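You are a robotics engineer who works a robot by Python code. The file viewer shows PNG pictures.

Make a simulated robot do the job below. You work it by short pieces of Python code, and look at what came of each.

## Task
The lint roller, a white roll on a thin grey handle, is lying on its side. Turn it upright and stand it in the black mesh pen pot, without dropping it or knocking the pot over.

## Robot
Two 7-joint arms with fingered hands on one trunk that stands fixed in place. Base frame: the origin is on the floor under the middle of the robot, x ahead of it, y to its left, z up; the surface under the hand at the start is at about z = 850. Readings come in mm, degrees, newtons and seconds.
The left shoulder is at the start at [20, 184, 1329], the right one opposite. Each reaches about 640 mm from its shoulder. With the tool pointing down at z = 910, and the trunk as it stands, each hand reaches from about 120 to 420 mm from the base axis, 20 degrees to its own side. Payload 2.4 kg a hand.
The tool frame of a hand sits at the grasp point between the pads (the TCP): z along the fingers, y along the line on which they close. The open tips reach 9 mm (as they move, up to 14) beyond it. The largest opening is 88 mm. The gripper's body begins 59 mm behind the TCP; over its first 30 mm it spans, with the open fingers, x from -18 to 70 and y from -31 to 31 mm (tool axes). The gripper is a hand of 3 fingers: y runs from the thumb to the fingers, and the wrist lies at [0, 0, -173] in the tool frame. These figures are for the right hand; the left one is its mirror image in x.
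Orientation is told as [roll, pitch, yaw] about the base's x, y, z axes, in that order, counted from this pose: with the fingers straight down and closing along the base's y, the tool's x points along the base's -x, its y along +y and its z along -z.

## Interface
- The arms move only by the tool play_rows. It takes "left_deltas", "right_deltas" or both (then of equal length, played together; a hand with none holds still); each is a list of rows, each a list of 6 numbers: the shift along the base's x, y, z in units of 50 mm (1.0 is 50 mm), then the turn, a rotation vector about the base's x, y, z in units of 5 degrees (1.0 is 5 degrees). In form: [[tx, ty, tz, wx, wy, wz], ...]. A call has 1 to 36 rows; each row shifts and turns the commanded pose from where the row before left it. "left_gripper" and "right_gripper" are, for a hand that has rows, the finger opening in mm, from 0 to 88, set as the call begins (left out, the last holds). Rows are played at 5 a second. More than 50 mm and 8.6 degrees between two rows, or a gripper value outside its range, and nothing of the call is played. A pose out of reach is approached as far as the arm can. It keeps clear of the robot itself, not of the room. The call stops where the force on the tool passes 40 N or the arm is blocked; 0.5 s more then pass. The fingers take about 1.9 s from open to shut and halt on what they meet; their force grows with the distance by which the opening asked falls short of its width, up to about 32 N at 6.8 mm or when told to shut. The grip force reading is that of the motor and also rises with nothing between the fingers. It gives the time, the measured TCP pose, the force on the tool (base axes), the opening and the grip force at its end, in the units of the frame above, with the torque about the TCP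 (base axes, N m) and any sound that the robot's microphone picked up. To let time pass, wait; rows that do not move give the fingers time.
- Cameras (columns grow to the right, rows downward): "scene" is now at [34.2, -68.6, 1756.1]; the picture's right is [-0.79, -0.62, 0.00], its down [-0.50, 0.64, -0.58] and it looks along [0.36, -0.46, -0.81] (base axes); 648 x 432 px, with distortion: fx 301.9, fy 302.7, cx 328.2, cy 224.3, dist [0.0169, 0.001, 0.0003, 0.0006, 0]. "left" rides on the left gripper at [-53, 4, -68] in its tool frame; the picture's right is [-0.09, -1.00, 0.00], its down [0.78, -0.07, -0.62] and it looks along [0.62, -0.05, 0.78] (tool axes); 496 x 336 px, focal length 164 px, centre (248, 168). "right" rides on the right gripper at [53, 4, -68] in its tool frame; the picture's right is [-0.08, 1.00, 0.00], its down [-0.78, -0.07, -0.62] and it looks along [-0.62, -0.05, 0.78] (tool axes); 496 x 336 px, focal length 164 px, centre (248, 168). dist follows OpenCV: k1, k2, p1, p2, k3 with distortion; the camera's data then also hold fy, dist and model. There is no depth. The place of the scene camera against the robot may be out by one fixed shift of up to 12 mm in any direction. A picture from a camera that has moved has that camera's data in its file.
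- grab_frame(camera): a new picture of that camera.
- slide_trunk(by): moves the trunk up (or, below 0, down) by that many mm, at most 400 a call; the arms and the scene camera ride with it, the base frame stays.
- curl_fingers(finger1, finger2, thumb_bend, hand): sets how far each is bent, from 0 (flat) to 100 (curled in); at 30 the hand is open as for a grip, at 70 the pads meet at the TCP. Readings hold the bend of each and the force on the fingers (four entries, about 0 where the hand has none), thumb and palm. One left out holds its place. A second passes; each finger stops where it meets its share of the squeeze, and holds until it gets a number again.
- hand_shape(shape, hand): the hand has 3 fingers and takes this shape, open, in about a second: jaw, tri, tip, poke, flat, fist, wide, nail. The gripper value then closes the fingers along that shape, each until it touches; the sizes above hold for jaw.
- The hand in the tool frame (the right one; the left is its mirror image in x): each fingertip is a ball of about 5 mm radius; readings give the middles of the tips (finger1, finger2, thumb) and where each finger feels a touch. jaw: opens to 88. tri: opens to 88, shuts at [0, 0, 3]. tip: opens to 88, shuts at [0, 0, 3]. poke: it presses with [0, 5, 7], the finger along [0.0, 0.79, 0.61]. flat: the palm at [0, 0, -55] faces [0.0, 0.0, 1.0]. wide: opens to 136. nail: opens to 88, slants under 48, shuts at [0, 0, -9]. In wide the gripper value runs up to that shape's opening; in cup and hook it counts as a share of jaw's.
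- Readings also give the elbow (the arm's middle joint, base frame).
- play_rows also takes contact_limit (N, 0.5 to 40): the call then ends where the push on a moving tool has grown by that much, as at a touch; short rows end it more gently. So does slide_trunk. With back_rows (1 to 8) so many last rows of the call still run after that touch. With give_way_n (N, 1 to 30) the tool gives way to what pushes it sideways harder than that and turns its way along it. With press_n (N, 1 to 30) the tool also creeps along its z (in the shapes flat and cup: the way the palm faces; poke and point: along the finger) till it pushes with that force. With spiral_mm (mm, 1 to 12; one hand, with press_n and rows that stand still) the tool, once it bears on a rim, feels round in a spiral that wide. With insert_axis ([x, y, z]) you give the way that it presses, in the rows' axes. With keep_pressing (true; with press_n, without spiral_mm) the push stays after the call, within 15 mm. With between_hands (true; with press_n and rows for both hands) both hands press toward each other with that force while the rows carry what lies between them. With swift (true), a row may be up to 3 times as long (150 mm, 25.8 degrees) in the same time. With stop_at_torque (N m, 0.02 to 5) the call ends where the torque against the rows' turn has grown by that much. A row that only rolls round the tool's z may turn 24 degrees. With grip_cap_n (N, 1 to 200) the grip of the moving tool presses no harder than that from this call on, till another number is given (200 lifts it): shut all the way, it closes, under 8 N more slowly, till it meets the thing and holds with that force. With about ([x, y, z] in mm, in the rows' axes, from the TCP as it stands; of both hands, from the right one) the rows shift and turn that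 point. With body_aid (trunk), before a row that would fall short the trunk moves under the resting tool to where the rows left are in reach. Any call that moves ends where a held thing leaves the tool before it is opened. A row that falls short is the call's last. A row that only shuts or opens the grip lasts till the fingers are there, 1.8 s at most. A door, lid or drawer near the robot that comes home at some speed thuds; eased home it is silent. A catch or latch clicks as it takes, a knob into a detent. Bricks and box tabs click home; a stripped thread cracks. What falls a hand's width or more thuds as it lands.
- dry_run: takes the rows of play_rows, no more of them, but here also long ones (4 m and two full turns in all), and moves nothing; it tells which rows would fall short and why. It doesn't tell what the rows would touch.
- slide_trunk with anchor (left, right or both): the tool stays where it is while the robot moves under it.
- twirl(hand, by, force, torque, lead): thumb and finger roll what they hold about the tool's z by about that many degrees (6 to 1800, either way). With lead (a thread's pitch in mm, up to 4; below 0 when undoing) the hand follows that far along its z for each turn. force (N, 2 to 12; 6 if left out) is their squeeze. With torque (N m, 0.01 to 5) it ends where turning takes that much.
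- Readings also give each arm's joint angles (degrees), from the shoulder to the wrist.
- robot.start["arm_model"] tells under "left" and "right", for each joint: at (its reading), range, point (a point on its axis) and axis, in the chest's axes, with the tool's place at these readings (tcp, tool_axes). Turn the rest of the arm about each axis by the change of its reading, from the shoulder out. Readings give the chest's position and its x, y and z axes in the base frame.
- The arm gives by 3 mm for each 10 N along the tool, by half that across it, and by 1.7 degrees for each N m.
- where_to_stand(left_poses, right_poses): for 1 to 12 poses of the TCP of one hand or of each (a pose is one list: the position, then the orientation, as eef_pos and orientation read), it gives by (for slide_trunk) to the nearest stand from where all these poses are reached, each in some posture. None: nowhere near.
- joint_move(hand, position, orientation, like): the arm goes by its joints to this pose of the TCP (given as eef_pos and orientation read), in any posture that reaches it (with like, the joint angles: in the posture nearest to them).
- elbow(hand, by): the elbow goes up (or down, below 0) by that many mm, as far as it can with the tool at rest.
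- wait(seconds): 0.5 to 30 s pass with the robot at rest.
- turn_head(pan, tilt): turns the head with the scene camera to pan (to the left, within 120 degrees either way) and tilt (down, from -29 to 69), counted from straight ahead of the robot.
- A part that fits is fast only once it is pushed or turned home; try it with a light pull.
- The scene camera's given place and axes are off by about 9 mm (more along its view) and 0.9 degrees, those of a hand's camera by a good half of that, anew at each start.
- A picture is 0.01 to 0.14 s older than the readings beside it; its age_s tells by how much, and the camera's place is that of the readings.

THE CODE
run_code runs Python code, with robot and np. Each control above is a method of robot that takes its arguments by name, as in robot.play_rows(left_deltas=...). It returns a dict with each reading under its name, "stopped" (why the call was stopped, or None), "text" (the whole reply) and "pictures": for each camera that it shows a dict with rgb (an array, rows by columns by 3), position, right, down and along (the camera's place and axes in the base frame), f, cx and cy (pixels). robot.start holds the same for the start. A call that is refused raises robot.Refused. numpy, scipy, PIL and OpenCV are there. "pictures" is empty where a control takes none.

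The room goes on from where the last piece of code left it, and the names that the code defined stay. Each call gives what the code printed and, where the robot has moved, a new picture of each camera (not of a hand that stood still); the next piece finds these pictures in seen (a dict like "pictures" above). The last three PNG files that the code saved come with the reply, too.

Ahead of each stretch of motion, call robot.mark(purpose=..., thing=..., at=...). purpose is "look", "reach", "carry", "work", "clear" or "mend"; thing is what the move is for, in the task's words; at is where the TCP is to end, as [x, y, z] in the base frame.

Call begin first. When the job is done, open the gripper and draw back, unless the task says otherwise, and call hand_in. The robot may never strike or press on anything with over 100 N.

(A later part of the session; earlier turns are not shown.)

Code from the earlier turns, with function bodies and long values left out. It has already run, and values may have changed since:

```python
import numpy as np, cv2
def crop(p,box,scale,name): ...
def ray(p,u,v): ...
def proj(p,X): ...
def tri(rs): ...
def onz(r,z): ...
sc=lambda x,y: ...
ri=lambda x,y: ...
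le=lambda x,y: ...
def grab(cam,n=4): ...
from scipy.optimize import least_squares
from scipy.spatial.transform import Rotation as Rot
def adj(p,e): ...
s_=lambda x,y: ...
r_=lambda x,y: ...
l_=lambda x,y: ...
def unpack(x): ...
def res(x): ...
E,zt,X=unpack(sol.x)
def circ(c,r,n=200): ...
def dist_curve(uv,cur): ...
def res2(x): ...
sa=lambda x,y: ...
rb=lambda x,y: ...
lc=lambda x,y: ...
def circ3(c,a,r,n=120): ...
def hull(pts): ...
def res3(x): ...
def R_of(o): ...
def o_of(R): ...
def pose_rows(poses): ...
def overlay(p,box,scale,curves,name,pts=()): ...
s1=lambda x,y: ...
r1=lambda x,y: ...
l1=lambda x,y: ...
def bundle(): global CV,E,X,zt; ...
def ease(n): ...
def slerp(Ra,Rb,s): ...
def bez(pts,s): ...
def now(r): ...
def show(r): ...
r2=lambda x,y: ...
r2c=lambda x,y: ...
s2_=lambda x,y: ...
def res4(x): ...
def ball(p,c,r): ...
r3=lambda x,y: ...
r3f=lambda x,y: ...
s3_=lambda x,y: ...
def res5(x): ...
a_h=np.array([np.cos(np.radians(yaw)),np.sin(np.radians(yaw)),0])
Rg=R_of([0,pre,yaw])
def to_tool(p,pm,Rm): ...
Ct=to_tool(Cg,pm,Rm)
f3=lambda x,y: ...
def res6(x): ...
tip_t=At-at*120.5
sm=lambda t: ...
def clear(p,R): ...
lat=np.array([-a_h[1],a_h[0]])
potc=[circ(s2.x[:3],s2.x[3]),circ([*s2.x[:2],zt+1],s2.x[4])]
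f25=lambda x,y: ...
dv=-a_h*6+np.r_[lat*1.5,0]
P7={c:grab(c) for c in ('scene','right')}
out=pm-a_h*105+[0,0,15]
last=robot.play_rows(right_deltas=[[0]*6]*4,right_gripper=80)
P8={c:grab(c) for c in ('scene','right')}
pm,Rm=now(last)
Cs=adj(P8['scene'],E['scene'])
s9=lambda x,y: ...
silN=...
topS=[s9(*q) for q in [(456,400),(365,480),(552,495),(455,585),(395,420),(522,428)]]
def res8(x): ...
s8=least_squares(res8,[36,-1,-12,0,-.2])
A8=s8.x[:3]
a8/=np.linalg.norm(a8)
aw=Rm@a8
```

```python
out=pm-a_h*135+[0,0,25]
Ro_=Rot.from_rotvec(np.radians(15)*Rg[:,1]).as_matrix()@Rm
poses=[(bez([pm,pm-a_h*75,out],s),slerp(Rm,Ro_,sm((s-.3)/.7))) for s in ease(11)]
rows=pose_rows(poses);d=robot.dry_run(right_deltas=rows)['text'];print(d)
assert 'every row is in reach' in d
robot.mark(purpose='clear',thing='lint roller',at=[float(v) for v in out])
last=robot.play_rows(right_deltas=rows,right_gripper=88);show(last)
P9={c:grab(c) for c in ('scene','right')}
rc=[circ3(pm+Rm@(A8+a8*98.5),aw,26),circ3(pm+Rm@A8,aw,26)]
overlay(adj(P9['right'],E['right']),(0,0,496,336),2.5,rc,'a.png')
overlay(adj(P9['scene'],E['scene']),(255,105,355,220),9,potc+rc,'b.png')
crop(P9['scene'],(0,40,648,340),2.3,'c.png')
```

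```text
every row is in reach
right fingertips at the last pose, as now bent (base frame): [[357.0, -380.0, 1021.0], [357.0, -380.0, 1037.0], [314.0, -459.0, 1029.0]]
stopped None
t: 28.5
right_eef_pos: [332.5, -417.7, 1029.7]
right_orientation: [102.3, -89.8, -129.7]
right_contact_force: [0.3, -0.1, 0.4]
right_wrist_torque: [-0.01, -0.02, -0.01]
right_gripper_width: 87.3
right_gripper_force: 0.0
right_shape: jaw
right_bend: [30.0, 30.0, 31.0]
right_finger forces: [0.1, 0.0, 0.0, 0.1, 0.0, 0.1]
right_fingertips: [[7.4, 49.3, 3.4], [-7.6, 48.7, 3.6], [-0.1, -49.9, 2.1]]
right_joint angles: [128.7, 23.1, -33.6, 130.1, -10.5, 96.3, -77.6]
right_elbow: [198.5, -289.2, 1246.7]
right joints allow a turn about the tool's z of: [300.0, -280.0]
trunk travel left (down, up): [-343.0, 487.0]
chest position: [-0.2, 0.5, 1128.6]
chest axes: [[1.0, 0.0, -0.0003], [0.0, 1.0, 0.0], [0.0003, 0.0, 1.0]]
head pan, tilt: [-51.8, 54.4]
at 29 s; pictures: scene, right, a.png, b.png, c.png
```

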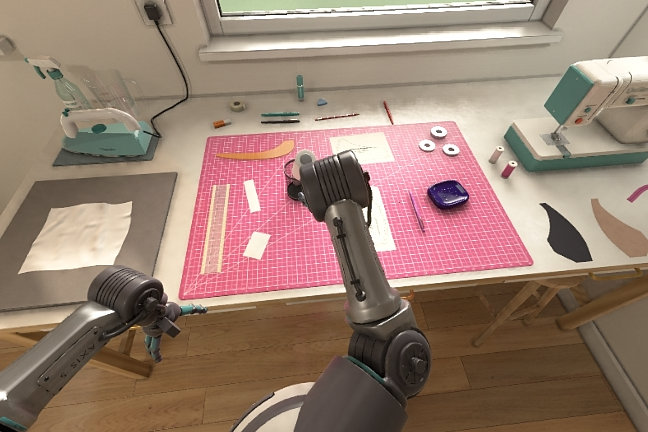

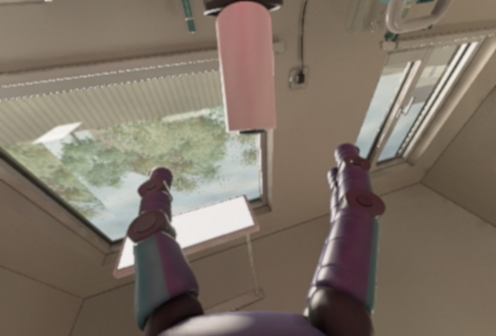

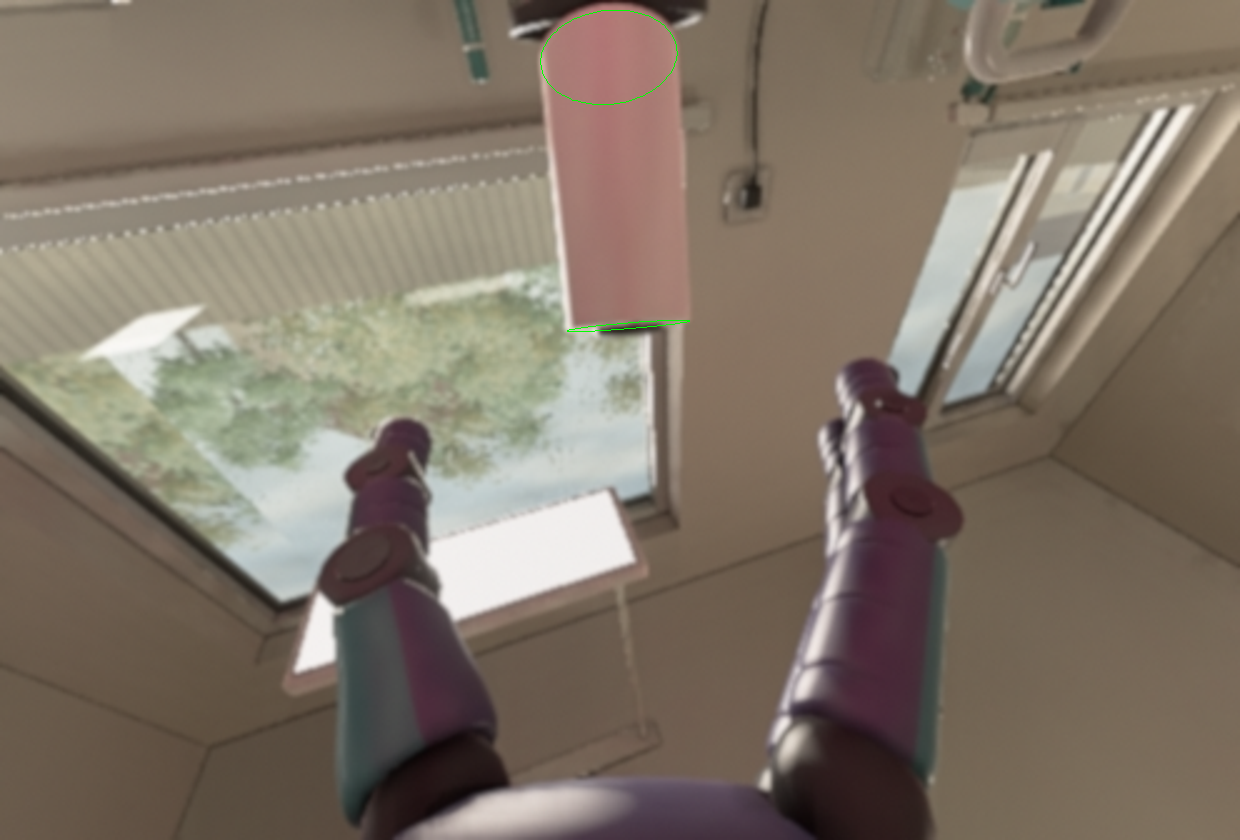

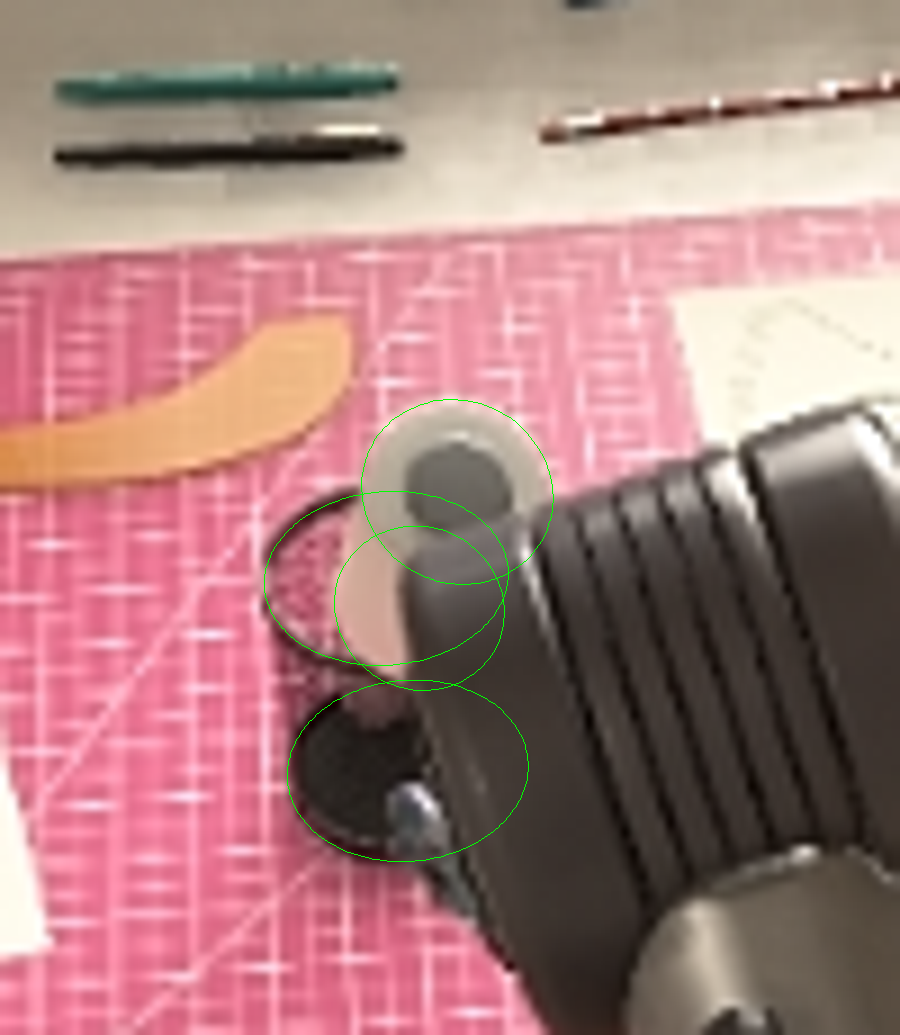

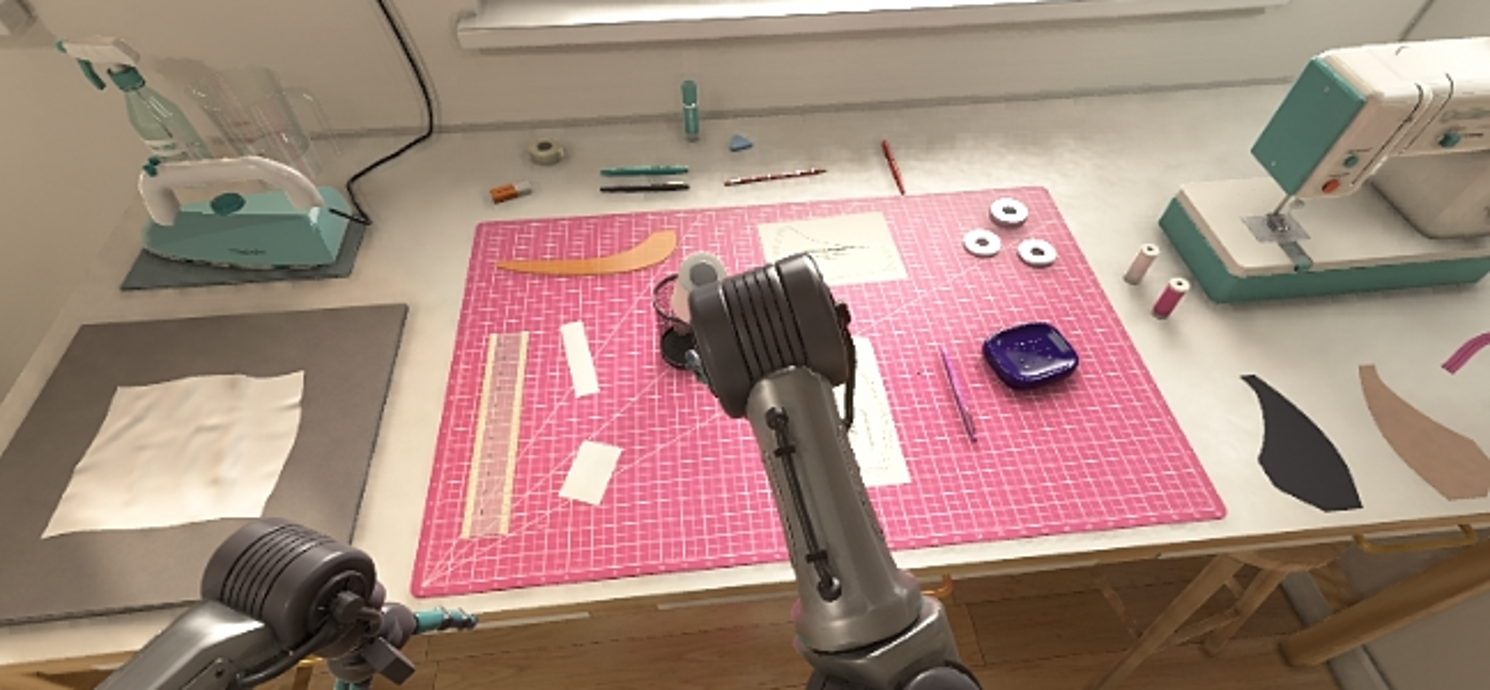

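Request:
hand_in()

```text
Handed in.
```

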